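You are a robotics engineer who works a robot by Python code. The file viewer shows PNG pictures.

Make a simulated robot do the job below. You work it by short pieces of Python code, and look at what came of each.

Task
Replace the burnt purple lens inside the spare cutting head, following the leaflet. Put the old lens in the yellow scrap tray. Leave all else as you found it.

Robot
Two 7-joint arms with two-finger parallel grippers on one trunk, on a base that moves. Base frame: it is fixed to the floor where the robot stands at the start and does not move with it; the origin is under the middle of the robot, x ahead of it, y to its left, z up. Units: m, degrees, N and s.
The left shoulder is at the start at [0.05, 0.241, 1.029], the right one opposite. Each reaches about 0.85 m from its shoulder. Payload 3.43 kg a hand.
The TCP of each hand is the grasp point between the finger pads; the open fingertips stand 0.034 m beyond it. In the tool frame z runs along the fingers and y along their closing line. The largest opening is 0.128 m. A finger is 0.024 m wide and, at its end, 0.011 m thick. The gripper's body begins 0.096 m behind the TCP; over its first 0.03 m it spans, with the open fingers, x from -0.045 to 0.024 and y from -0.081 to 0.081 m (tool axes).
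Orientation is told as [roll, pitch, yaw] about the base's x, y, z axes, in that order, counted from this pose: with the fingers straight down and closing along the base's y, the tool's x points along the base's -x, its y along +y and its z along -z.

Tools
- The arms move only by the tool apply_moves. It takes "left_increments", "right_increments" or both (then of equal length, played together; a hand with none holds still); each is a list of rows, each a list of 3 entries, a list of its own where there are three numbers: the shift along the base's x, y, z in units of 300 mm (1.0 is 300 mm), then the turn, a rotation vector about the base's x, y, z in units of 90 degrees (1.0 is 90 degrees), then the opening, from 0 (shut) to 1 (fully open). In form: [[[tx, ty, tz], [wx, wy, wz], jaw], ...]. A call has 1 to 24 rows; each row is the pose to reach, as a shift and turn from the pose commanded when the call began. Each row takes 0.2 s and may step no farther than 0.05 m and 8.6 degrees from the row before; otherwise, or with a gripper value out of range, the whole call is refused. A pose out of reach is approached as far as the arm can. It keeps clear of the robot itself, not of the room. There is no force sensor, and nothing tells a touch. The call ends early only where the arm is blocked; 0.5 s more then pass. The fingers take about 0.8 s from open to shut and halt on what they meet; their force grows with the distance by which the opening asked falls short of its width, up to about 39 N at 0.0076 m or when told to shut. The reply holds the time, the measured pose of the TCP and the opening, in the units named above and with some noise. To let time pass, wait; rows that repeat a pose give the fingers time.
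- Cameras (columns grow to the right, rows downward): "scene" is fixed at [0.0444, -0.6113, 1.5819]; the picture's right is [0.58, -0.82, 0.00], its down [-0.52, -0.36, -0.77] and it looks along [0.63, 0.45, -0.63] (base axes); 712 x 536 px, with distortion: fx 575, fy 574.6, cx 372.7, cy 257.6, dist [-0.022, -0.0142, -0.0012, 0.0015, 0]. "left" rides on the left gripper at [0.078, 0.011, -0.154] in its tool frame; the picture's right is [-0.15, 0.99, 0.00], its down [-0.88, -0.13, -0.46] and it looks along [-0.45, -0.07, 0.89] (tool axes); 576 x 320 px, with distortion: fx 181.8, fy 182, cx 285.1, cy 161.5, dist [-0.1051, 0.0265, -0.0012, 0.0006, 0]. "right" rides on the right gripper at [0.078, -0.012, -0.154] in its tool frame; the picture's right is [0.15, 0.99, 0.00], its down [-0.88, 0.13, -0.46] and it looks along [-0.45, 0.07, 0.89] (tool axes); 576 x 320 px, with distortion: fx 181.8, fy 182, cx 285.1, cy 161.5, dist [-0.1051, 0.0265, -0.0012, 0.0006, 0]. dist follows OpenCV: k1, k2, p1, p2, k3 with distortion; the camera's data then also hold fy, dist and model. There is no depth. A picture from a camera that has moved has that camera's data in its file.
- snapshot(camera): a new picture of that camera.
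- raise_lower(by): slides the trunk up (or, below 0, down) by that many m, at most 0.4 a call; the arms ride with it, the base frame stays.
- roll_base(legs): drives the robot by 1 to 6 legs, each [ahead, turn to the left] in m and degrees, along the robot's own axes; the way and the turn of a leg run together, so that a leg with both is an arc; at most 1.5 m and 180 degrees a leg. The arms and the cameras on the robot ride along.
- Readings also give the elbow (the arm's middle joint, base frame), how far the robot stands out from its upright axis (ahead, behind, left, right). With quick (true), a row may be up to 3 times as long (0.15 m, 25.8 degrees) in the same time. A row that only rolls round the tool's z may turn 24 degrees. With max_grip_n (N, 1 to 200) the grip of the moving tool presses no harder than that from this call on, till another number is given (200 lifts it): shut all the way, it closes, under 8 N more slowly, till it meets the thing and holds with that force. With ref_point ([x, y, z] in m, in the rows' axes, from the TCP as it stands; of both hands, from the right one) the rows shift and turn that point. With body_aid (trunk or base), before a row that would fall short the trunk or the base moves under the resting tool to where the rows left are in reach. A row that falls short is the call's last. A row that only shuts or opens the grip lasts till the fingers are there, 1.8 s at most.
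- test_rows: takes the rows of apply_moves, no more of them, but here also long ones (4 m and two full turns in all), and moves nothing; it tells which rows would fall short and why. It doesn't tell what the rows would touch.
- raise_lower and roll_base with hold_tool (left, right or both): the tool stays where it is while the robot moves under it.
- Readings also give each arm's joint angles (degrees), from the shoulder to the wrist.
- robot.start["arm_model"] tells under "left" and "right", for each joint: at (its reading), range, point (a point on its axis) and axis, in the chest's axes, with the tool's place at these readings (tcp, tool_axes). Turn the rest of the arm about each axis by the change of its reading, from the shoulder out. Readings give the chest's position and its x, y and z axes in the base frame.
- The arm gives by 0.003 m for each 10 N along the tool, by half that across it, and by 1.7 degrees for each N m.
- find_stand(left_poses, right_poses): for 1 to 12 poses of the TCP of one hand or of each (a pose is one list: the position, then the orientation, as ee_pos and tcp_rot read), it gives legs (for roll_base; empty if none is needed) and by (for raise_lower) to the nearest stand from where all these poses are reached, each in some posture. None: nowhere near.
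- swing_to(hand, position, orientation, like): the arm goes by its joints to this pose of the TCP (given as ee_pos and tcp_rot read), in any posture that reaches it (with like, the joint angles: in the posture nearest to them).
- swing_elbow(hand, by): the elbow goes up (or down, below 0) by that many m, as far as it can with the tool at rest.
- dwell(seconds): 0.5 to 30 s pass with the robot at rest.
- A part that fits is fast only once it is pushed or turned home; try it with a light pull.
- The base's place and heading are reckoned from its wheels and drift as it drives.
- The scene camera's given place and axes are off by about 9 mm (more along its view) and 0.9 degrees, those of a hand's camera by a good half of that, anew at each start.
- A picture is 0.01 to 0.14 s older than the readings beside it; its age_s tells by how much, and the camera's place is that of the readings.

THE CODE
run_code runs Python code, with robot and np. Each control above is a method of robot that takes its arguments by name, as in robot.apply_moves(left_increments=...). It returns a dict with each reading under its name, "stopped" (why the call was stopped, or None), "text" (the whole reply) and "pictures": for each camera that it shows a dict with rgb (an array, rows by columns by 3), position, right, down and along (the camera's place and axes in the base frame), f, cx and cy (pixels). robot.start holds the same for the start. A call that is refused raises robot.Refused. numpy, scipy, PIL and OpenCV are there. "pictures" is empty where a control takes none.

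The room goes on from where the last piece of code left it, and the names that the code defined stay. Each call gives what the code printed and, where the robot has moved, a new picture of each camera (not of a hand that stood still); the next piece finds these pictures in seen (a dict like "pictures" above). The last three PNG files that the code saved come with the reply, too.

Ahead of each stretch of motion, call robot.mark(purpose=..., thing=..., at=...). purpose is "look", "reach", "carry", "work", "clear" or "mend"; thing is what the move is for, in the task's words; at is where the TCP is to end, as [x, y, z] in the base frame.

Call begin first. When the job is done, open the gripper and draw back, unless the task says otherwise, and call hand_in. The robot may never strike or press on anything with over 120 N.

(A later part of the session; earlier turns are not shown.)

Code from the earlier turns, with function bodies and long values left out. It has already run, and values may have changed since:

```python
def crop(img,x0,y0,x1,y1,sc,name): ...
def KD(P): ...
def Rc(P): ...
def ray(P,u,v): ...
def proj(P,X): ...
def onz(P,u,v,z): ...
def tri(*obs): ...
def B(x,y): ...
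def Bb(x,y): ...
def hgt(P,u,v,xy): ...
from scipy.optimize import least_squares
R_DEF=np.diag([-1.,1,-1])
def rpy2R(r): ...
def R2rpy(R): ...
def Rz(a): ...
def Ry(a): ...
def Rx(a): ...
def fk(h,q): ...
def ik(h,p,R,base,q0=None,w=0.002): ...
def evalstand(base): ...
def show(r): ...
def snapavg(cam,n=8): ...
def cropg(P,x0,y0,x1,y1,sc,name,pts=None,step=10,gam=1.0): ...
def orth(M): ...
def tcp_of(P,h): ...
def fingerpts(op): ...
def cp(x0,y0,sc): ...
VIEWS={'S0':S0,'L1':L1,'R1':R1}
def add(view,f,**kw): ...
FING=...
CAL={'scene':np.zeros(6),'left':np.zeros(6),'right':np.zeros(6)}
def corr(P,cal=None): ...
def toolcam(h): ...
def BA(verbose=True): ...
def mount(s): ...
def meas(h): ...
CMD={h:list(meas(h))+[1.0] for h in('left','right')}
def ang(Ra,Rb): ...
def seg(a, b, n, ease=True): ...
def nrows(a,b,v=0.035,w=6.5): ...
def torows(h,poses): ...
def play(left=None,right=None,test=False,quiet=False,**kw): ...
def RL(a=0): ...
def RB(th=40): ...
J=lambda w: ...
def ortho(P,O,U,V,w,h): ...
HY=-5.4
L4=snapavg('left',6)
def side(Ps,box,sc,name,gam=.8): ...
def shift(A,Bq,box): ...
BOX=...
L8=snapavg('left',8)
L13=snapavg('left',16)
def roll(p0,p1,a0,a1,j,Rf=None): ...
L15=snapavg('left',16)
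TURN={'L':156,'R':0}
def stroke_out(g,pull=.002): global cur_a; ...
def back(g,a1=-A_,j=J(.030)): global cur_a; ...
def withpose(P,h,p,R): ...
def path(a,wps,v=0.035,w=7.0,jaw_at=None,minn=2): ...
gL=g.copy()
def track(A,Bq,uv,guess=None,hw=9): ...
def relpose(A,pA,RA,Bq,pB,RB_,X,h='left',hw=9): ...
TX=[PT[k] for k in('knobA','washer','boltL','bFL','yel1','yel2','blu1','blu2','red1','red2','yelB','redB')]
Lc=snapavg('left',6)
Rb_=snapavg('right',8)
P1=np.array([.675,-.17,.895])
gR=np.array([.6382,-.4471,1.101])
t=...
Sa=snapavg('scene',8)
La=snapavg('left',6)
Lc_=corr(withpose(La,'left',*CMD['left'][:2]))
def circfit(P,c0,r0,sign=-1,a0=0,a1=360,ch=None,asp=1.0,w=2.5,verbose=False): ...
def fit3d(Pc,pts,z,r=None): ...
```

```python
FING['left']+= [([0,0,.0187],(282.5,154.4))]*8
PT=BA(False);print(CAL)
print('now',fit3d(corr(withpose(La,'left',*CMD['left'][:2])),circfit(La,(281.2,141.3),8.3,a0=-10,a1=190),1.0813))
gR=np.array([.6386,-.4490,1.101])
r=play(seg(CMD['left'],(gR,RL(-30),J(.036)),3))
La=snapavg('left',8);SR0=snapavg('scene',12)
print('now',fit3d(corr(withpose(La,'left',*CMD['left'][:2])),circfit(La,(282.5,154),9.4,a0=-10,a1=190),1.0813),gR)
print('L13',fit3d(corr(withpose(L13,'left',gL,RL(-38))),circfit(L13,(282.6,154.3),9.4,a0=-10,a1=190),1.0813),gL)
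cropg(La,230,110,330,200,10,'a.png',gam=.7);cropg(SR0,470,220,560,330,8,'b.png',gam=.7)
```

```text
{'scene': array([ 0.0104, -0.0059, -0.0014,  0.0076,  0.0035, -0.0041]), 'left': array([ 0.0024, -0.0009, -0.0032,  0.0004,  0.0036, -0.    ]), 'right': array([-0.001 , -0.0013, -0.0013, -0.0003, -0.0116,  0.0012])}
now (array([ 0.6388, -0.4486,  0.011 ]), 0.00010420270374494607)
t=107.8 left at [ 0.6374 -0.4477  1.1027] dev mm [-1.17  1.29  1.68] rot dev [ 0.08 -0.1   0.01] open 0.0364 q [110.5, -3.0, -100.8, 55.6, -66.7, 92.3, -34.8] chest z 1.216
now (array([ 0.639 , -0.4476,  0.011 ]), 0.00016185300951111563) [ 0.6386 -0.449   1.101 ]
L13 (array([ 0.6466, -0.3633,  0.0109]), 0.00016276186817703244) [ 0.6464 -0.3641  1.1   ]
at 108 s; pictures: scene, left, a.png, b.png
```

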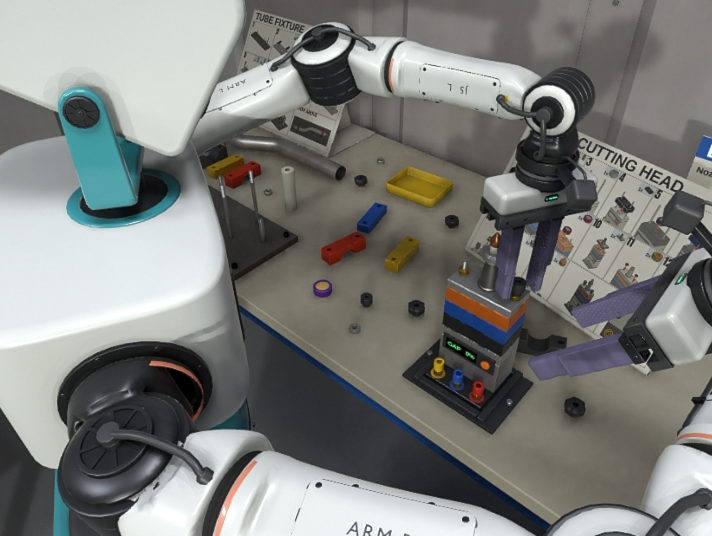

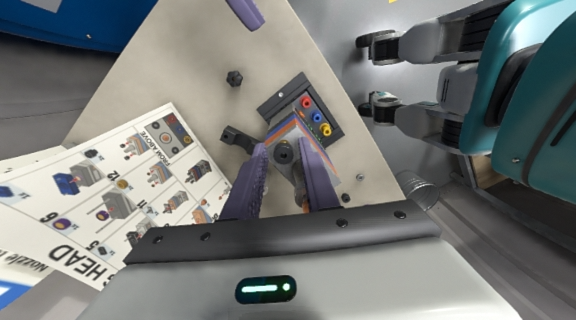

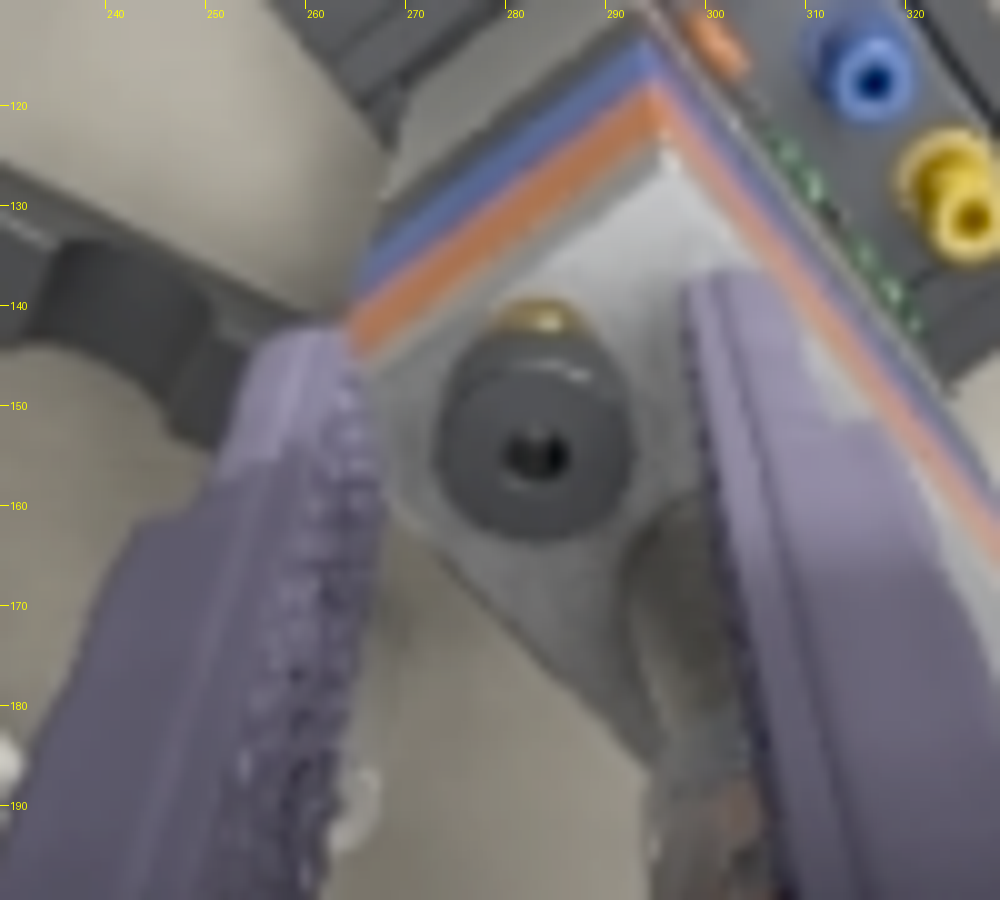

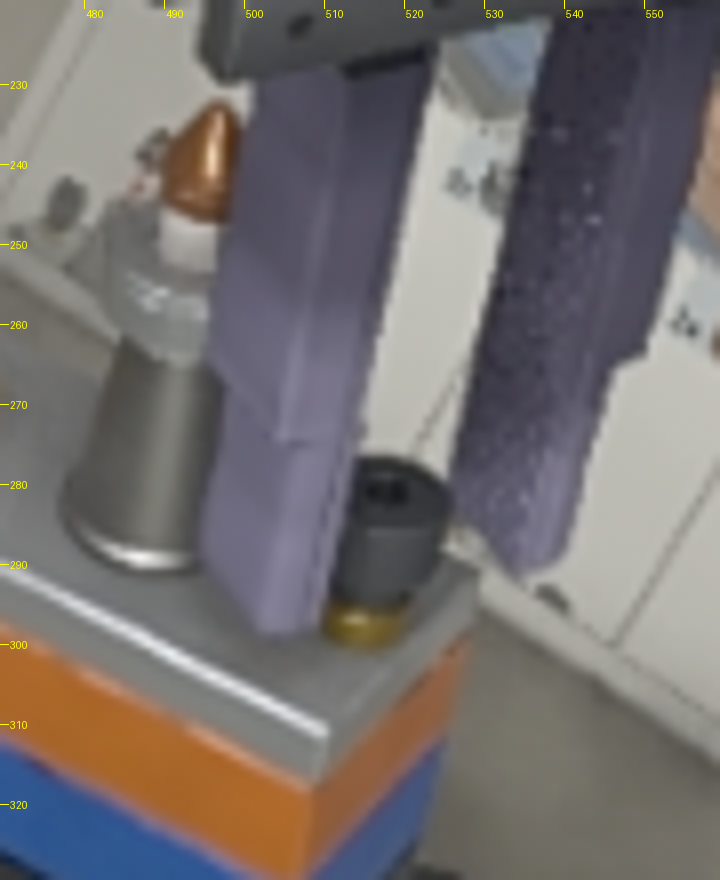

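```python
gR=np.array([.6387,-.4482,1.101]);cur_a=-30
robot.mark(purpose="work",thing="right knob of the cutting head",at=list(gR))
def stroke(p,a1,first=False):
    """close, turn to a1"""
    global cur_a
    t=[(p,RL(cur_a),0.0)]+roll(p,p,cur_a,a1,0.0);d=a1-cur_a;cur_a=a1
    return t,d
def recover(p,p2,a1,j=J(.030)):
    global cur_a
    t=[(p,RL(cur_a),j)]
    if not np.allclose(p,p2):
        cur_a+=7*np.sign(a1-cur_a);t+=[(p2,RL(cur_a),j)]
    t+=roll(p2,p2,cur_a,a1,j);cur_a=a1
    return t
r=play([(gR,RL(-30),0.0)]);r=play(roll(gR,gR,-30,-22,0.0)+roll(gR,gR,-22,42,0.0));cur_a=42;TURN['R']=72
SR1=snapavg('scene',6);LR1=snapavg('left',6)
r=play(recover(gR,gR,-42));SR2=snapavg('scene',8);LR2=snapavg('left',6)
for i in range(2):
    t,d=stroke(gR,42);TURN['R']+=d
    r=play(t+recover(gR,gR,-42))
SR3=snapavg('scene',8);LR3=snapavg('left',6)
print(TURN,'knobR rise',shift(SR2,SR3,(513,274,524,286)),{k:tuple(map(float,shift(SR0,SR3,bx)[0])) for k,bx in BOX.items()})
side([SR2,SR3],(490,260,545,310),12,'a.png',gam=.7);side([LR1,LR3],(240,120,320,190),8,'b.png',gam=.6)
```

```text
t=108.6 left at [ 0.6371 -0.4474  1.1026] dev mm [-1.61  0.8   1.62] rot dev [ 0.09 -0.04 -0.02] open 0.0208 q [110.4, -2.9, -100.8, 55.7, -66.6, 92.3, -34.8] chest z 1.216
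t=110.0 left at [ 0.6388 -0.4473  1.1014] dev mm [0.14 0.9  0.35] rot dev [-0.09  0.1  -0.05] open 0.0208 q [113.8, -3.6, -107.6, 55.8, -59.8, 88.8, 35.4] chest z 1.2173
t=111.7 left at [ 0.639  -0.447   1.1014] dev mm [0.31 1.17 0.37] rot dev [-0.07 -0.1  -0.13] open 0.0298 q [109.1, -2.4, -98.6, 56.4, -69.1, 93.0, -46.2] chest z 1.2173
t=114.7 left at [ 0.6394 -0.4461  1.1025] dev mm [0.65 2.12 1.47] rot dev [-0.14 -0.06 -0.19] open 0.0298 q [109.7, -2.4, -99.4, 56.3, -68.1, 92.5, -46.6] chest z 1.2165
t=118.0 left at [ 0.6391 -0.4465  1.0998] dev mm [ 0.43  1.67 -1.22] rot dev [-0.06  0.07 -0.5 ] open 0.0305 q [109.3, -2.2, -99.4, 56.6, -68.5, 92.4, -46.7] chest z 1.2196
{'L': 1496, 'R': 240} knobR rise (array([ 0.17, -0.27]), 0.995) {'nozzle': (0.18, 0.01), 'knobR': (-0.14, -0.38), 'topFL': (0.0, 0.11), 'disp': (0.06, 0.13), 'btn': (0.11, 0.1), 'cy': (0.1, 0.15), 'cr': (0.24, 0.13), 'nest': (0.0, -0.0), 'starknob': (-0.0, 0.01)}
at 118 s; pictures: scene, left, a.png, b.png
```

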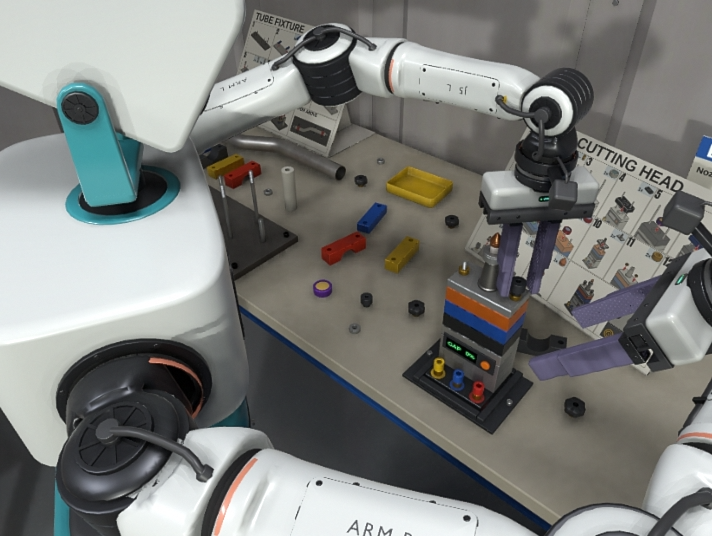

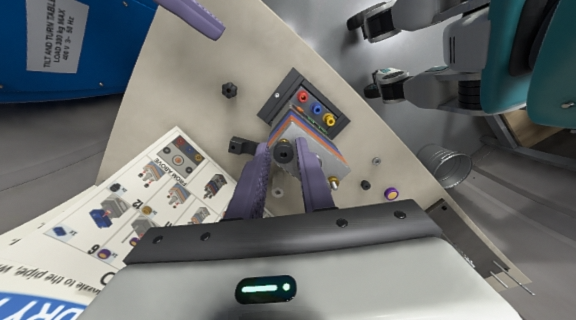

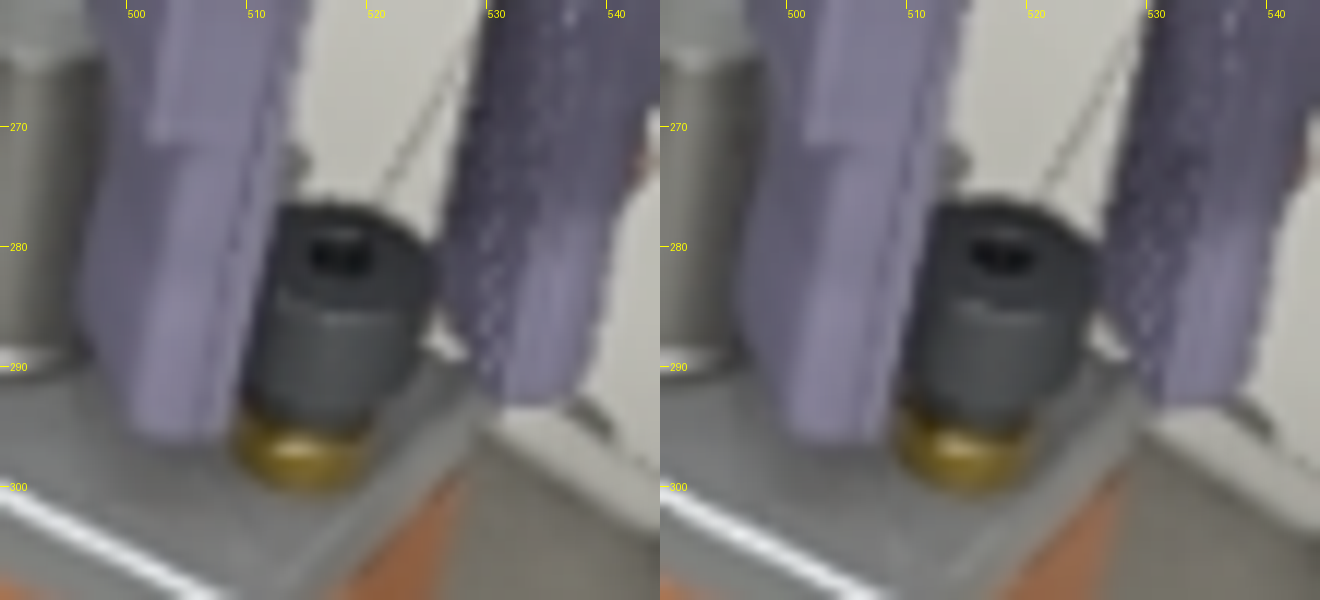

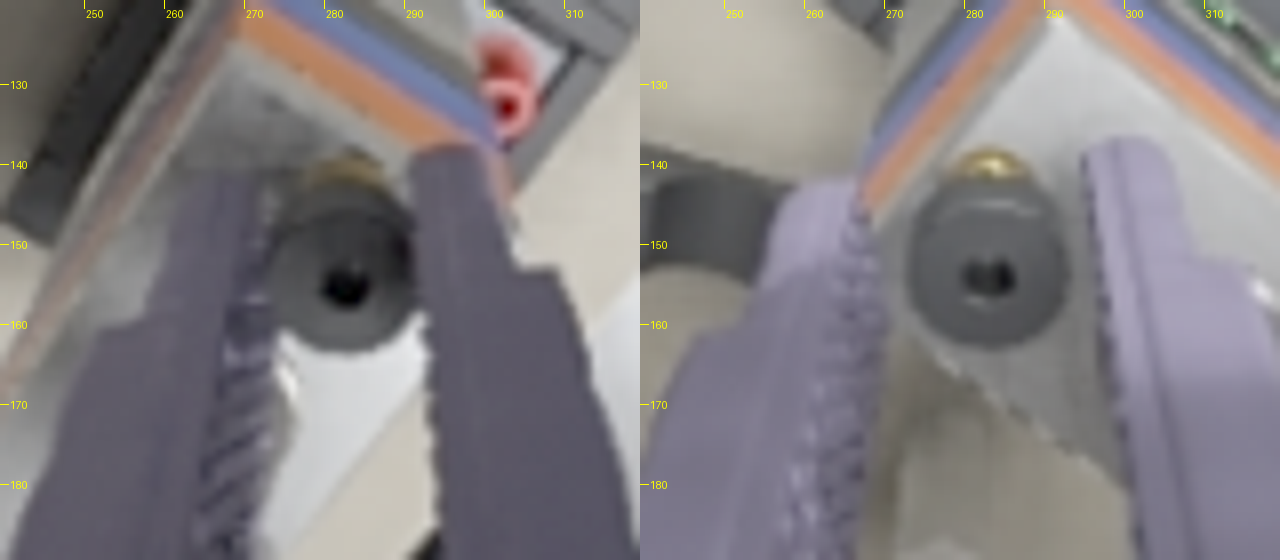

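```python
p=gR.copy();Sy=SR3
for i in range(12):
    t,d=stroke(p,42);TURN['R']+=d
    p2=p+[0,0,.001] if i%4==0 else p
    r=play(t+recover(p,p2,-42),quiet=True);p=p2
    if i%4==3:
        Sz=Sy;Sy=snapavg('scene',6);print(TURN['R'],'knobR step',shift(Sz,Sy,(513,271,524,285))[0],'disp',shift(SR0,Sy,BOX['disp'])[0],r['t'])
pR=p
Ly=snapavg('left',6)
side([SR3,Sy],(490,260,545,310),12,'a.png',gam=.7);side([LR3,Ly],(240,120,320,190),8,'b.png',gam=.6)
```

```text
576 knobR step [ 0.12 -0.39] disp [0.14 0.22] 131.2
912 knobR step [ 0.17 -0.49] disp [0.28 0.43] 144.6
1248 knobR step [ 0.1  -0.46] disp [0.3  0.46] 157.3
at 157 s; pictures: scene, left, a.png, b.png
```

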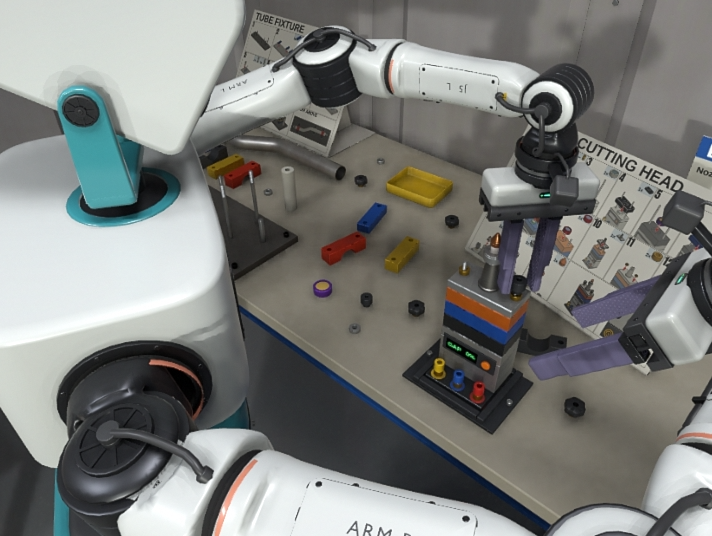

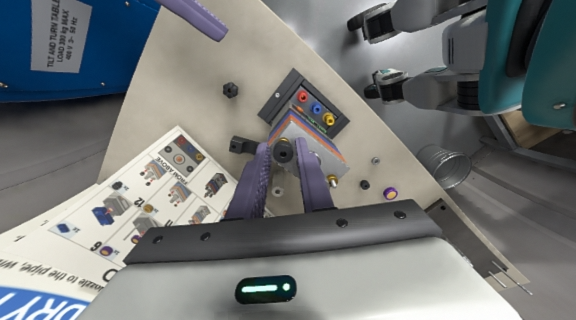

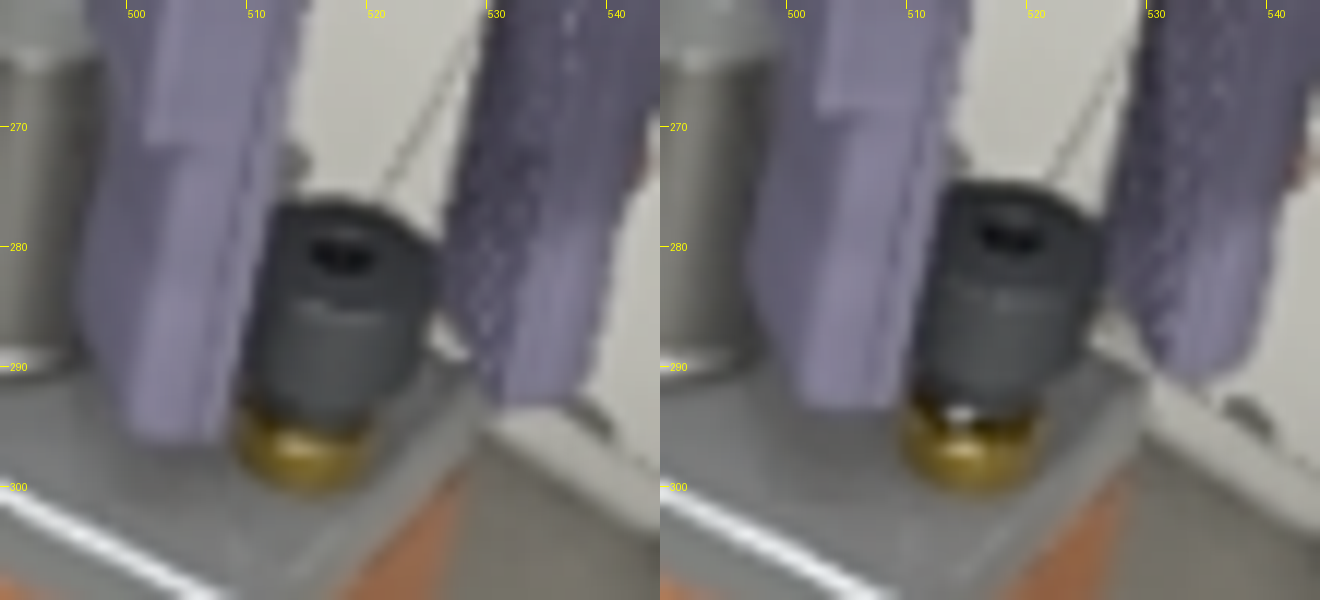

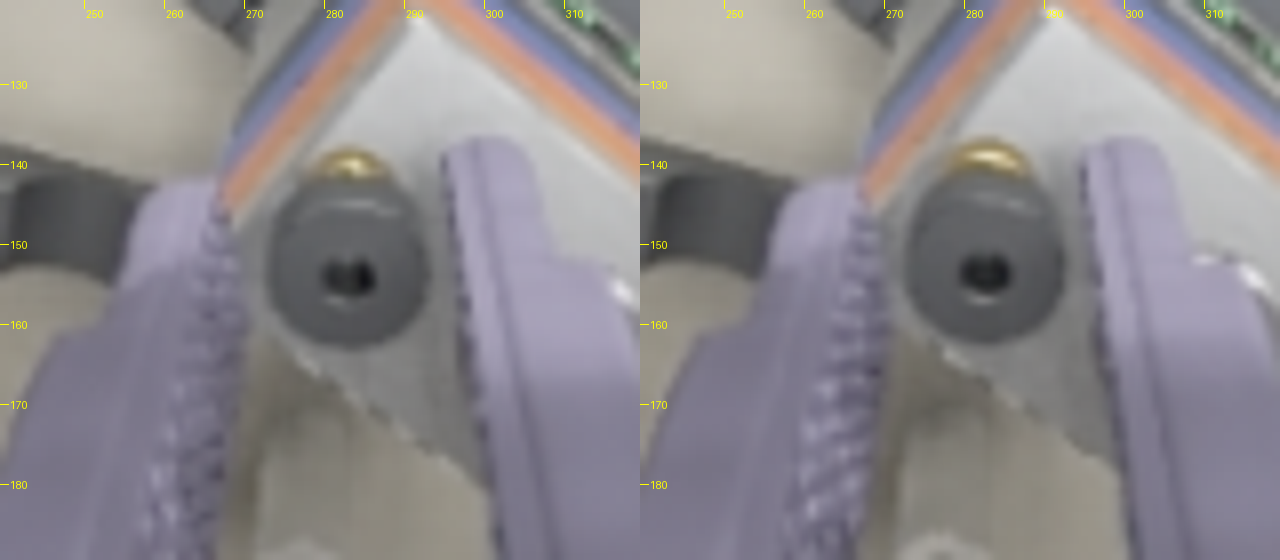

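```python
p=pR
for i in range(2):
    t,d=stroke(p,42);TURN['R']+=d
    r=play(t+recover(p,p,-42),quiet=True)
t,d=stroke(p,42);TURN['R']+=d
r=play(t);Sx=snapavg('scene',6);LxR=snapavg('left',6);z0=meas('left')[0][2]
r=play([(p+[0,0,.004],RL(42),0.0)]);Sa=snapavg('scene',6)
tip=shift(Sx,Sa,(505,262,535,302))[0];print(TURN,'tip',tip,'dz',meas('left')[0][2]-z0,'head',shift(Sx,Sa,BOX['disp'])[0])
if tip[1]<-1.3:
    robot.mark(purpose="carry",thing="right knob of the cutting head",at=[.64,-.25,.899])
    r=play(seg(CMD['left'],(p+[0,0,.028],RL(42),0.0),3))
SaR=snapavg('scene',8);LaR=snapavg('left',6)
cropg(SaR,445,225,555,330,8,'a.png',gam=.7);cropg(LaR,230,110,340,190,10,'b.png',gam=.6)
```

```text
t=165.8 left at [ 0.6391 -0.4467  1.1039] dev mm [ 0.39  1.49 -0.05] rot dev [-0.04 -0.16  0.07] open 0.0205 q [113.3, -3.2, -105.8, 56.3, -61.5, 89.6, 36.2] chest z 1.2167
t=166.4 left at [ 0.6376 -0.4468  1.1083] dev mm [-1.1   1.38  0.25] rot dev [ 0.11 -0.13 -0.24] open 0.0205 q [113.5, -3.4, -105.6, 55.6, -61.4, 90.2, 35.6] chest z 1.2167
{'L': 1496, 'R': 1500} tip [-0.11 -0.9 ] dz 0.004307135332973999 head [0. 0.]
at 166 s; pictures: scene, left, a.png, b.png
```

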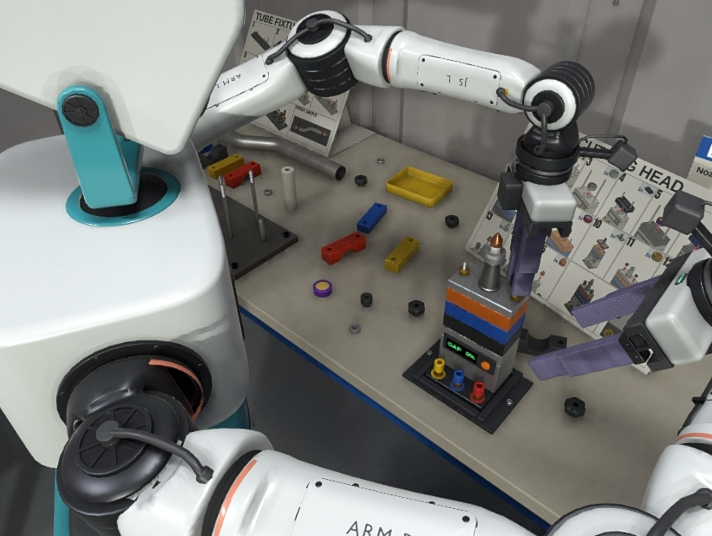

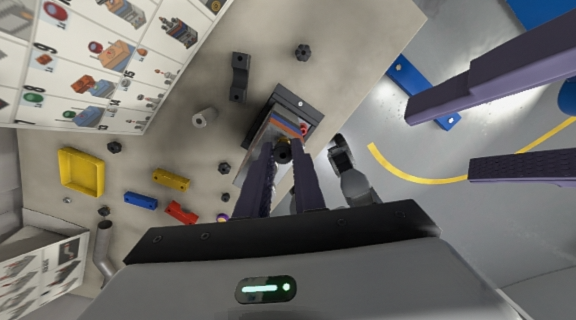

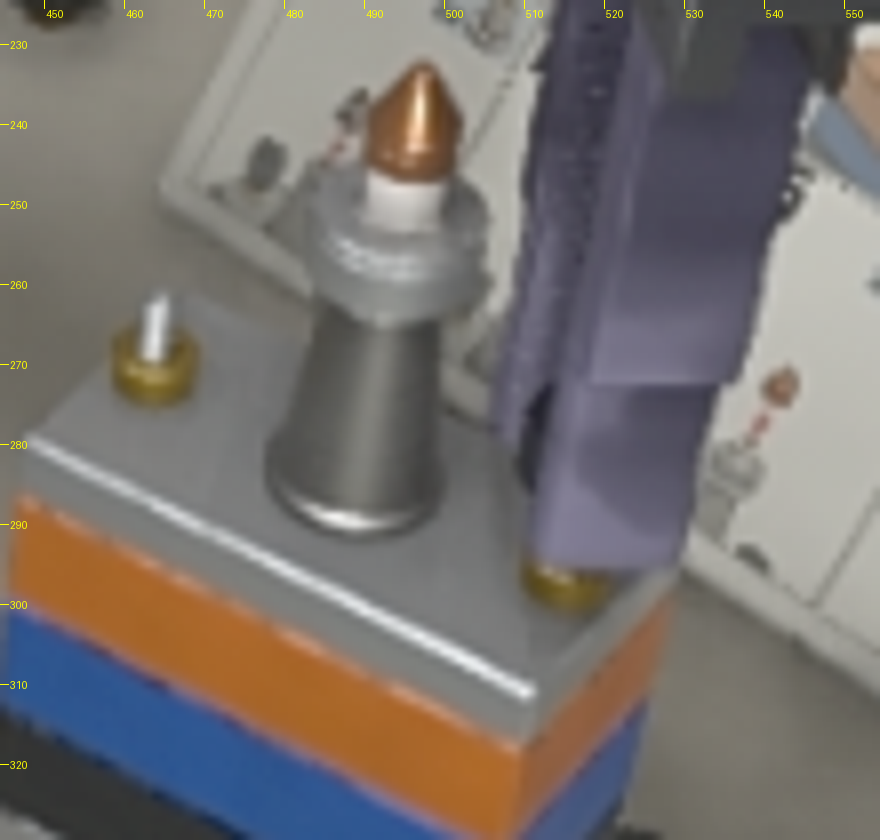

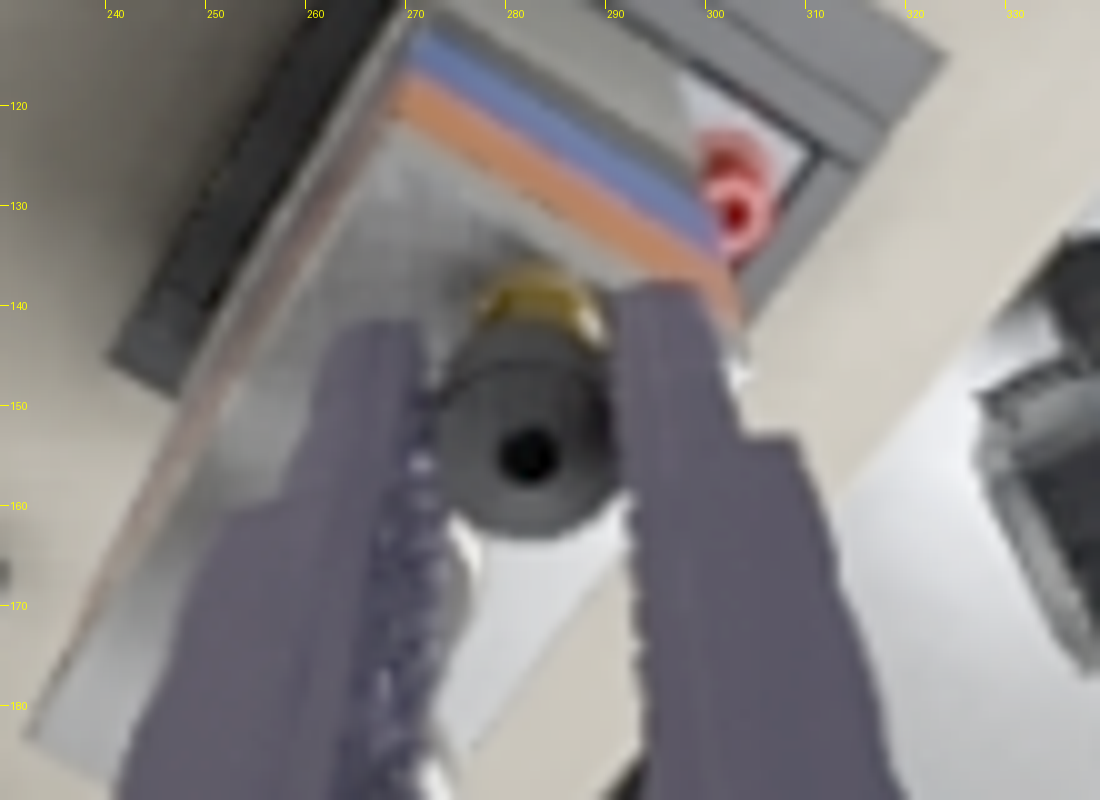

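```python
body=shift(Sx,SaR,(500,170,575,225))[0];kn=shift(LxR,LaR,(273,148,291,166))[0];print(body,kn)
assert body[1]<-1.5 and abs(kn[1])<.5
P2=np.array([.64,-.25,.899])
robot.mark(purpose="carry",thing="right knob of the cutting head",at=list(P2))
r=play(seg(CMD['left'],(p+[0,0,.028],RL(42),0.0),3))
SaR=snapavg('scene',8);LaR=snapavg('left',6);pR_above=p+[0,0,.028]
t=path(CMD['left'],[([.638,-.451,1.17],RL(38)),([.638,-.435,1.20],RL(30)),([.64,-.36,1.195],RL(10)),([.64,-.275,1.11],RL(-20)),([.64,-.25,.98],RL(-40)),(P2+[0,0,.003],RL(-42))])
play(t,test=True);print(len(t))
r=play(t)
La=snapavg('left',6);z0=meas('left')[0][2]
r=play([(P2-[0,0,.002],RL(-42),0.0)]);Lc=snapavg('left',6);print('dz',meas('left')[0][2]-z0)
print(relpose(La,P2+[0,0,.003],RL(-42),Lc,CMD['left'][0],RL(-42),TX+[PT['cy'],PT['lens'],PT['tube']]))
```

```text
[ 0.39 -2.99] [ 0.17 -0.13]
t=167.5 left at [ 0.6383 -0.4473  1.1321] dev mm [-0.43  0.92  0.13] rot dev [-0.   -0.09 -0.3 ] open 0.0205 q [115.1, -4.5, -104.4, 52.3, -60.5, 93.2, 34.2] chest z 1.2167
every row is in reach
18
t=171.4 left at [ 0.6405 -0.2474  0.9032] dev mm [0.5  2.65 1.21] rot dev [-0.02 -0.28  0.09] open 0.0205 q [94.3, 34.9, -109.9, 110.0, -93.0, 72.6, -28.9] chest z 1.2184
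t=172.0 left at [ 0.6407 -0.2471  0.8975] dev mm [0.66 2.92 0.54] rot dev [ 0.03 -0.2   0.04] open 0.0205 q [93.8, 34.6, -110.1, 109.5, -93.4, 72.2, -29.0] chest z 1.2184
dz -0.005668857312685627
(array([ 0.25, -0.9 ,  2.13]), array([ 0.68, -0.28,  0.18]), 13, 3.83)
at 172 s; pictures: scene, left
```

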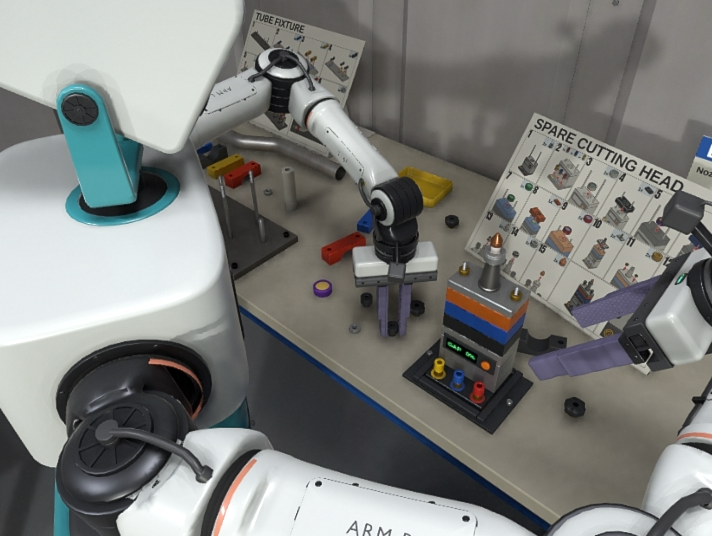

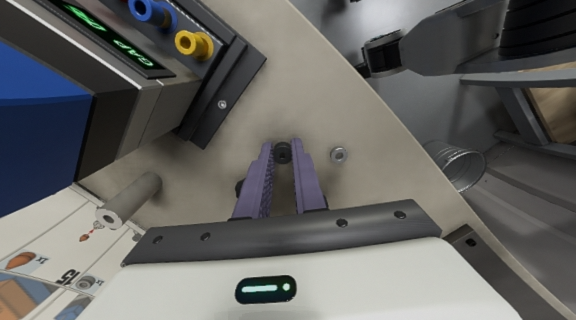

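```python
VX=[PT[k] for k in('washer','boltL','bFL','cy','cb','tube','FL1')]
print(relpose(La,P2+[0,0,.003],RL(-42),Lc,CMD['left'][0],RL(-42),VX))
Sa=snapavg('scene',8);cropg(Sa,360,295,430,350,14,'a.png',gam=.6)
```

```text
(array([ 0.37, -0.66,  1.01]), array([-0.01, -0.06,  0.05]), 7, 0.09)
at 172 s; pictures: a.png
```

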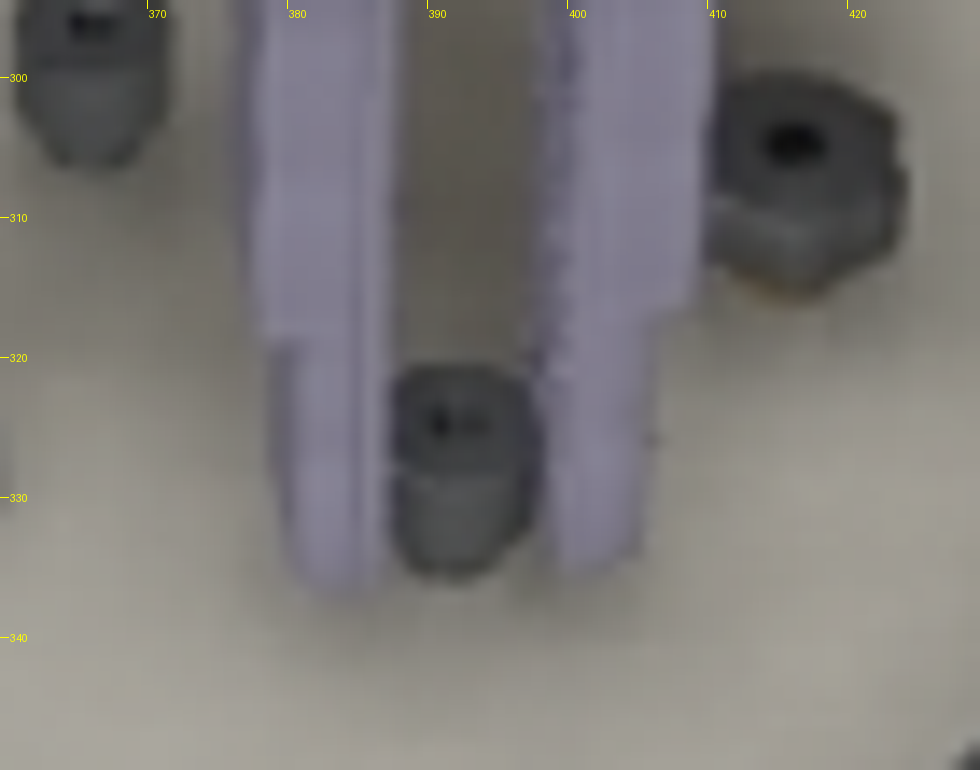

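```python
P2=np.array([.64,-.25,.898])
robot.mark(purpose="clear",thing="right knob of the cutting head",at=[.64,-.25,1.05])
r=play([(P2,RL(-42),0.0),(P2,RL(-42),J(.036))],quiet=True)
LrestR=snapavg('left',6)
HC=np.array([.6425,-.4058,0]);TH=40
zt_=RB(TH)[:,2]
G=HC+Rz(HY)@[0,.0016,1.023]
pre=G-0.085*zt_;print(G,pre)
tl=path(CMD['left'],[([.64,-.25,1.05],RL(-42))])
tr=path(CMD['right'],[([.60,-.535,1.14],RB()),(G-.135*zt_,RB()),(pre,RB())],v=.025)
play(tl+[tl[-1]]*(len(tr)-len(tl)),tr,test=True)
robot.mark(purpose="reach",thing="plate stack above the purple lens",at=list(pre))
r=play(tl,tr)
Ra=snapavg('right',10);La=snapavg('left',6);Sa=snapavg('scene',8)
cropg(Ra,200,40,380,220,7,'a.png',gam=.7)
```

```text
[ 0.6427 -0.4042  1.023 ] [ 0.6375 -0.4586  1.0881]
every row is in reach
t=175.0 left at [ 0.6422 -0.2497  1.0507] dev mm [2.18 0.28 0.75] rot dev [ 0.01 -0.29  0.14] open 0.0363 q [109.8, 36.4, -100.5, 109.7, -74.8, 86.3, -32.5] chest z 1.2169
t=175.0 right at [ 0.6369 -0.4581  1.0874] dev mm [-0.61  0.46 -0.68] rot dev [-0.07  0.39  0.29] open 0.09 q [94.4, 21.9, -87.9, 58.1, -49.0, 89.2, -80.3] chest z 1.2169
at 175 s; pictures: scene, right, left, a.png
```

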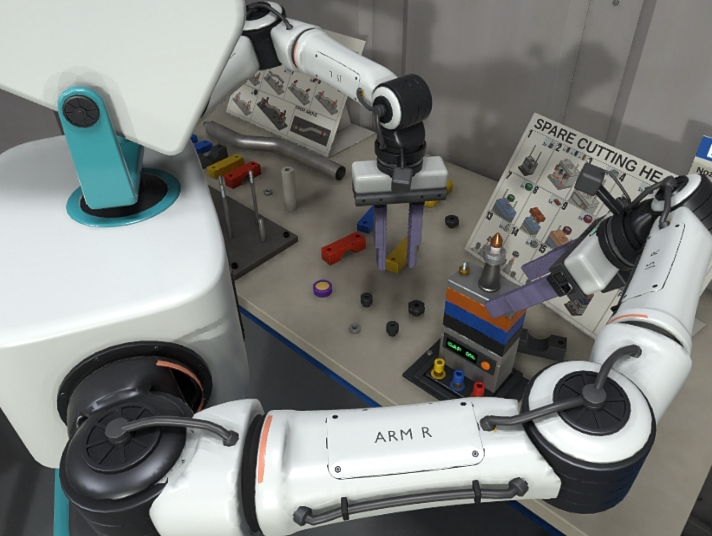

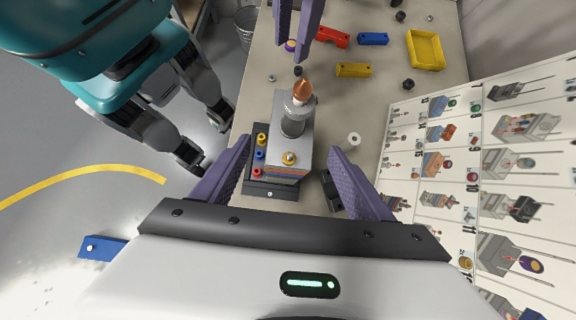

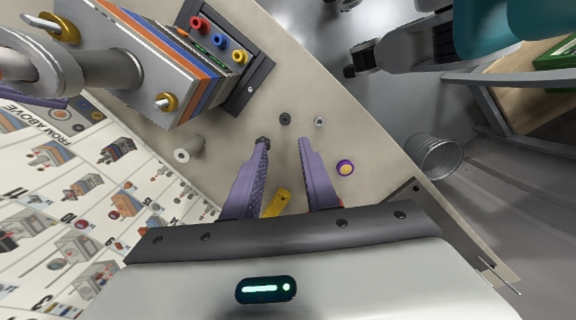

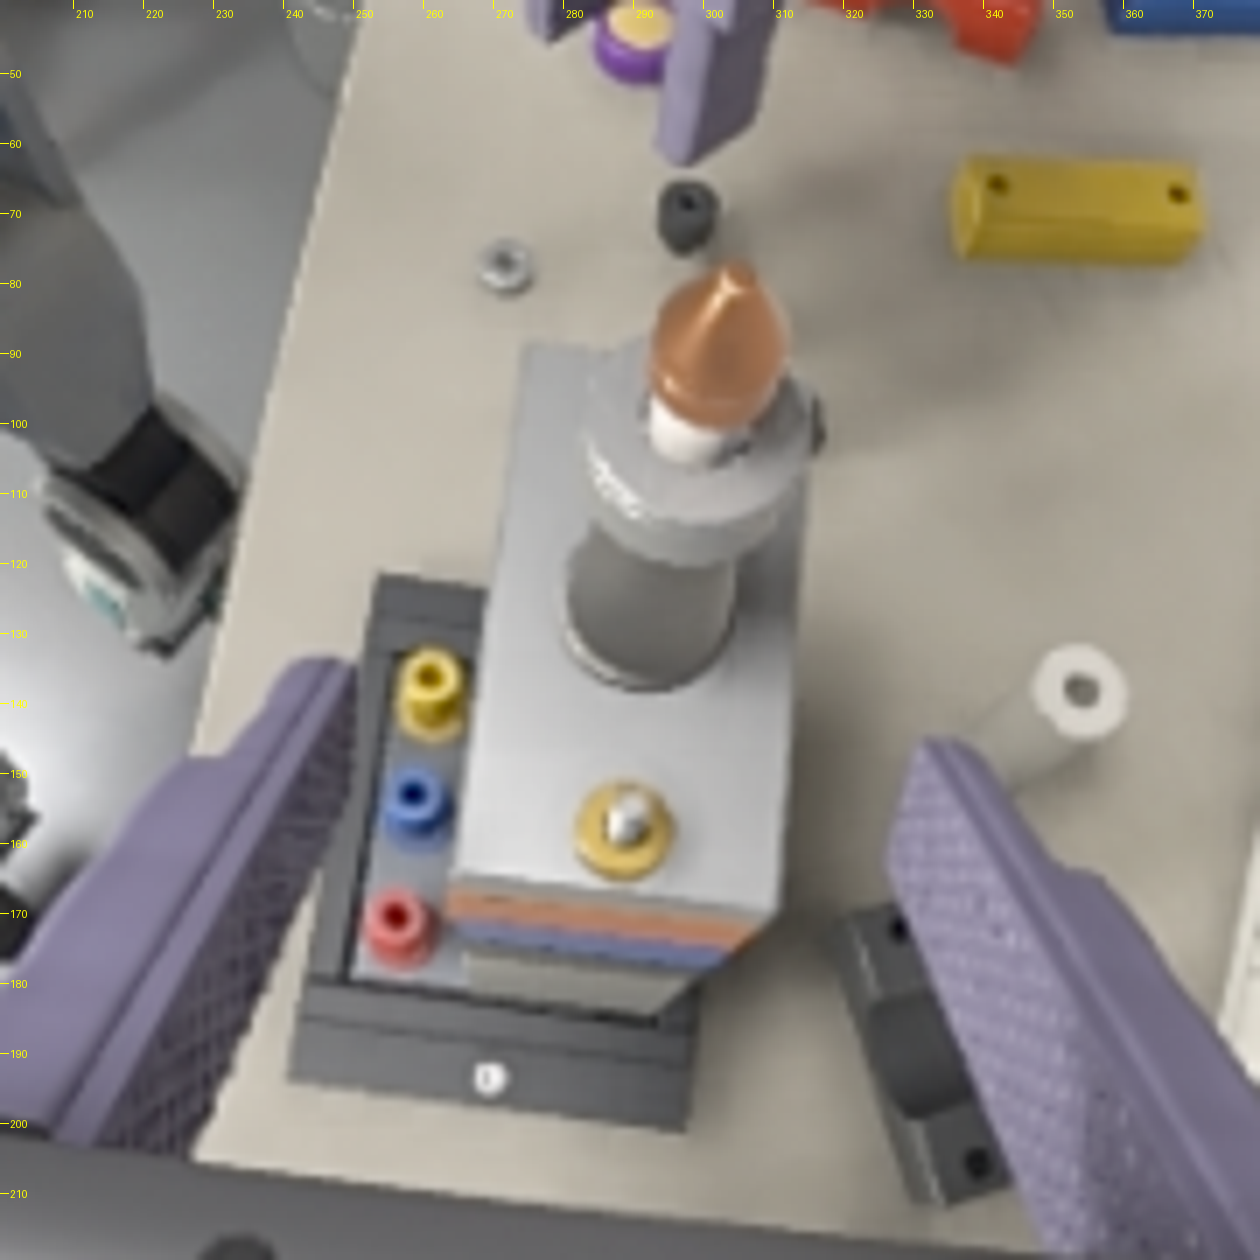

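```python
from scipy.ndimage import map_coordinates,gaussian_filter1d
def edgepts(P,u0,u1,n=20,w=2.5,sign=0,ch=None):
    im=P['rgbf'] if ch is None else ch(P['rgbf'])[...,None]
    u0=np.array(u0,float);u1=np.array(u1,float);d=(u1-u0)/np.linalg.norm(u1-u0);nr=np.array([-d[1],d[0]]);out=[]
    for s in np.linspace(0,1,n):
        c=u0+(u1-u0)*s;rs=np.arange(-w,w,.05);q=c+rs[:,None]*nr
        gr=np.array([gaussian_filter1d(map_coordinates(im[...,k],[q[:,1],q[:,0]],order=3),5,order=1,mode='nearest') for k in range(im.shape[2])])
        pr=np.linalg.norm(gr,axis=0) if sign==0 else sign*gr.mean(0)
        k=np.argmax(pr)
        if 2<k<len(rs)-3: out.append(q[k])
    return np.array(out)
Rpre=Ra;VIEWS['Rpre']=withpose(Ra,'right',*CMD['right'][:2])
a=cp(200,40,7);add('Rpre',a,bFL=(378,573),bFR=(288,1081),bBR=(686,1131),boltR=(490,1078),washer=(506,263),yel1=(997,185),yel2=(1179,194),tube=(1081,689),sad1=(899,929),sad2=(978,1164))
FING['right']+=[([0,.045,.034],a(905,803))]
PT=BA(False);print(CAL)
Rq=corr(VIEWS['Rpre'])
def line3(Pc,pts,z):
    X=np.array([onz(Pc,u,v,z) for u,v in pts]);Xh=(X-HC)@Rz(HY);return Xh
for nm,p0,p1 in(('front',a(521,370),a(459,850)),('back',a(806,480),a(780,880)),('right',a(470,872),a(765,903)),('left',a(532,343),a(590,347))):
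    Xh=line3(Rq,edgepts(Ra,p0,p1),1.0505)
    if nm in('front','back'):
        k=np.polyfit(Xh[:,1],Xh[:,0],1);print(nm,'x at centre',k[1],'yaw',-np.degrees(k[0]))
    else:
        k=np.polyfit(Xh[:,0],Xh[:,1],1);print(nm,'y',Xh[:,1].mean(),'yaw',np.degrees(k[0]))
print('rod',(onz(Rq,*a(630,812),1.072)-HC)@Rz(HY),'tip',(onz(Rq,*a(736,272),1.1425)-HC)@Rz(HY))
```

```text
{'scene': array([ 0.009 , -0.006 , -0.0033,  0.0081,  0.0053, -0.003 ]), 'left': array([ 0.0026, -0.0009, -0.0047, -0.0003,  0.0026,  0.0016]), 'right': array([-0.0021, -0.0011, -0.0026, -0.    , -0.0111,  0.0037])}
front x at centre -0.026415948550533475 yaw 0.8438720157724429
back x at centre 0.02868904948235932 yaw 0.0479717602050872
right y -0.04942084604442141 yaw 0.1810909812547732
left y 0.052551926597242206 yaw 2.871132500510037
rod [ 0.0007 -0.0417  1.072 ] tip [0.0002 0.0008 1.1425]
at 175 s; pictures: none, as the robot has not moved
```

```python
HC=HC+Rz(HY)@[.0008,.001,0];HYS=-5.05
def RS(th=TH,dy=0): return Rz(HYS+dy)@Rx(th)@Rz(-90)@R_DEF
G=HC+Rz(HYS)@[0,.0016,1.0235]
robot.mark(purpose="reach",thing="plate stack above the purple lens",at=list(G))
r=play(right=seg(CMD['right'],(G,RS(),J(.09)),5))
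Ra=snapavg('right',10);La=snapavg('left',6);Sa=snapavg('scene',8)
Rq=corr(withpose(Ra,'right',G,RS()))
def box(z,hx=.0272,hy=.051): return [HC+Rz(HYS)@[sx*hx,sy*hy,z] for sx,sy in((-1,1),(-1,-1),(1,-1),(1,1))]
cropg(Ra,200,60,380,220,7,'a.png',proj(Rq,box(1.0505)),gam=.7);cropg(Sa,430,220,580,370,7,'b.png',gam=.7);cropg(La,0,0,260,170,5,'c.png',gam=.7)
```

```text
t=176.3 right at [ 0.6442 -0.4033  1.0231] dev mm [ 0.65 -0.01 -0.38] rot dev [ 0.05  0.39 -0.04] open 0.09 q [88.4, 20.2, -89.6, 66.0, -52.6, 78.6, -76.7] chest z 1.2169
at 176 s; pictures: scene, right, a.png, b.png, c.png
```

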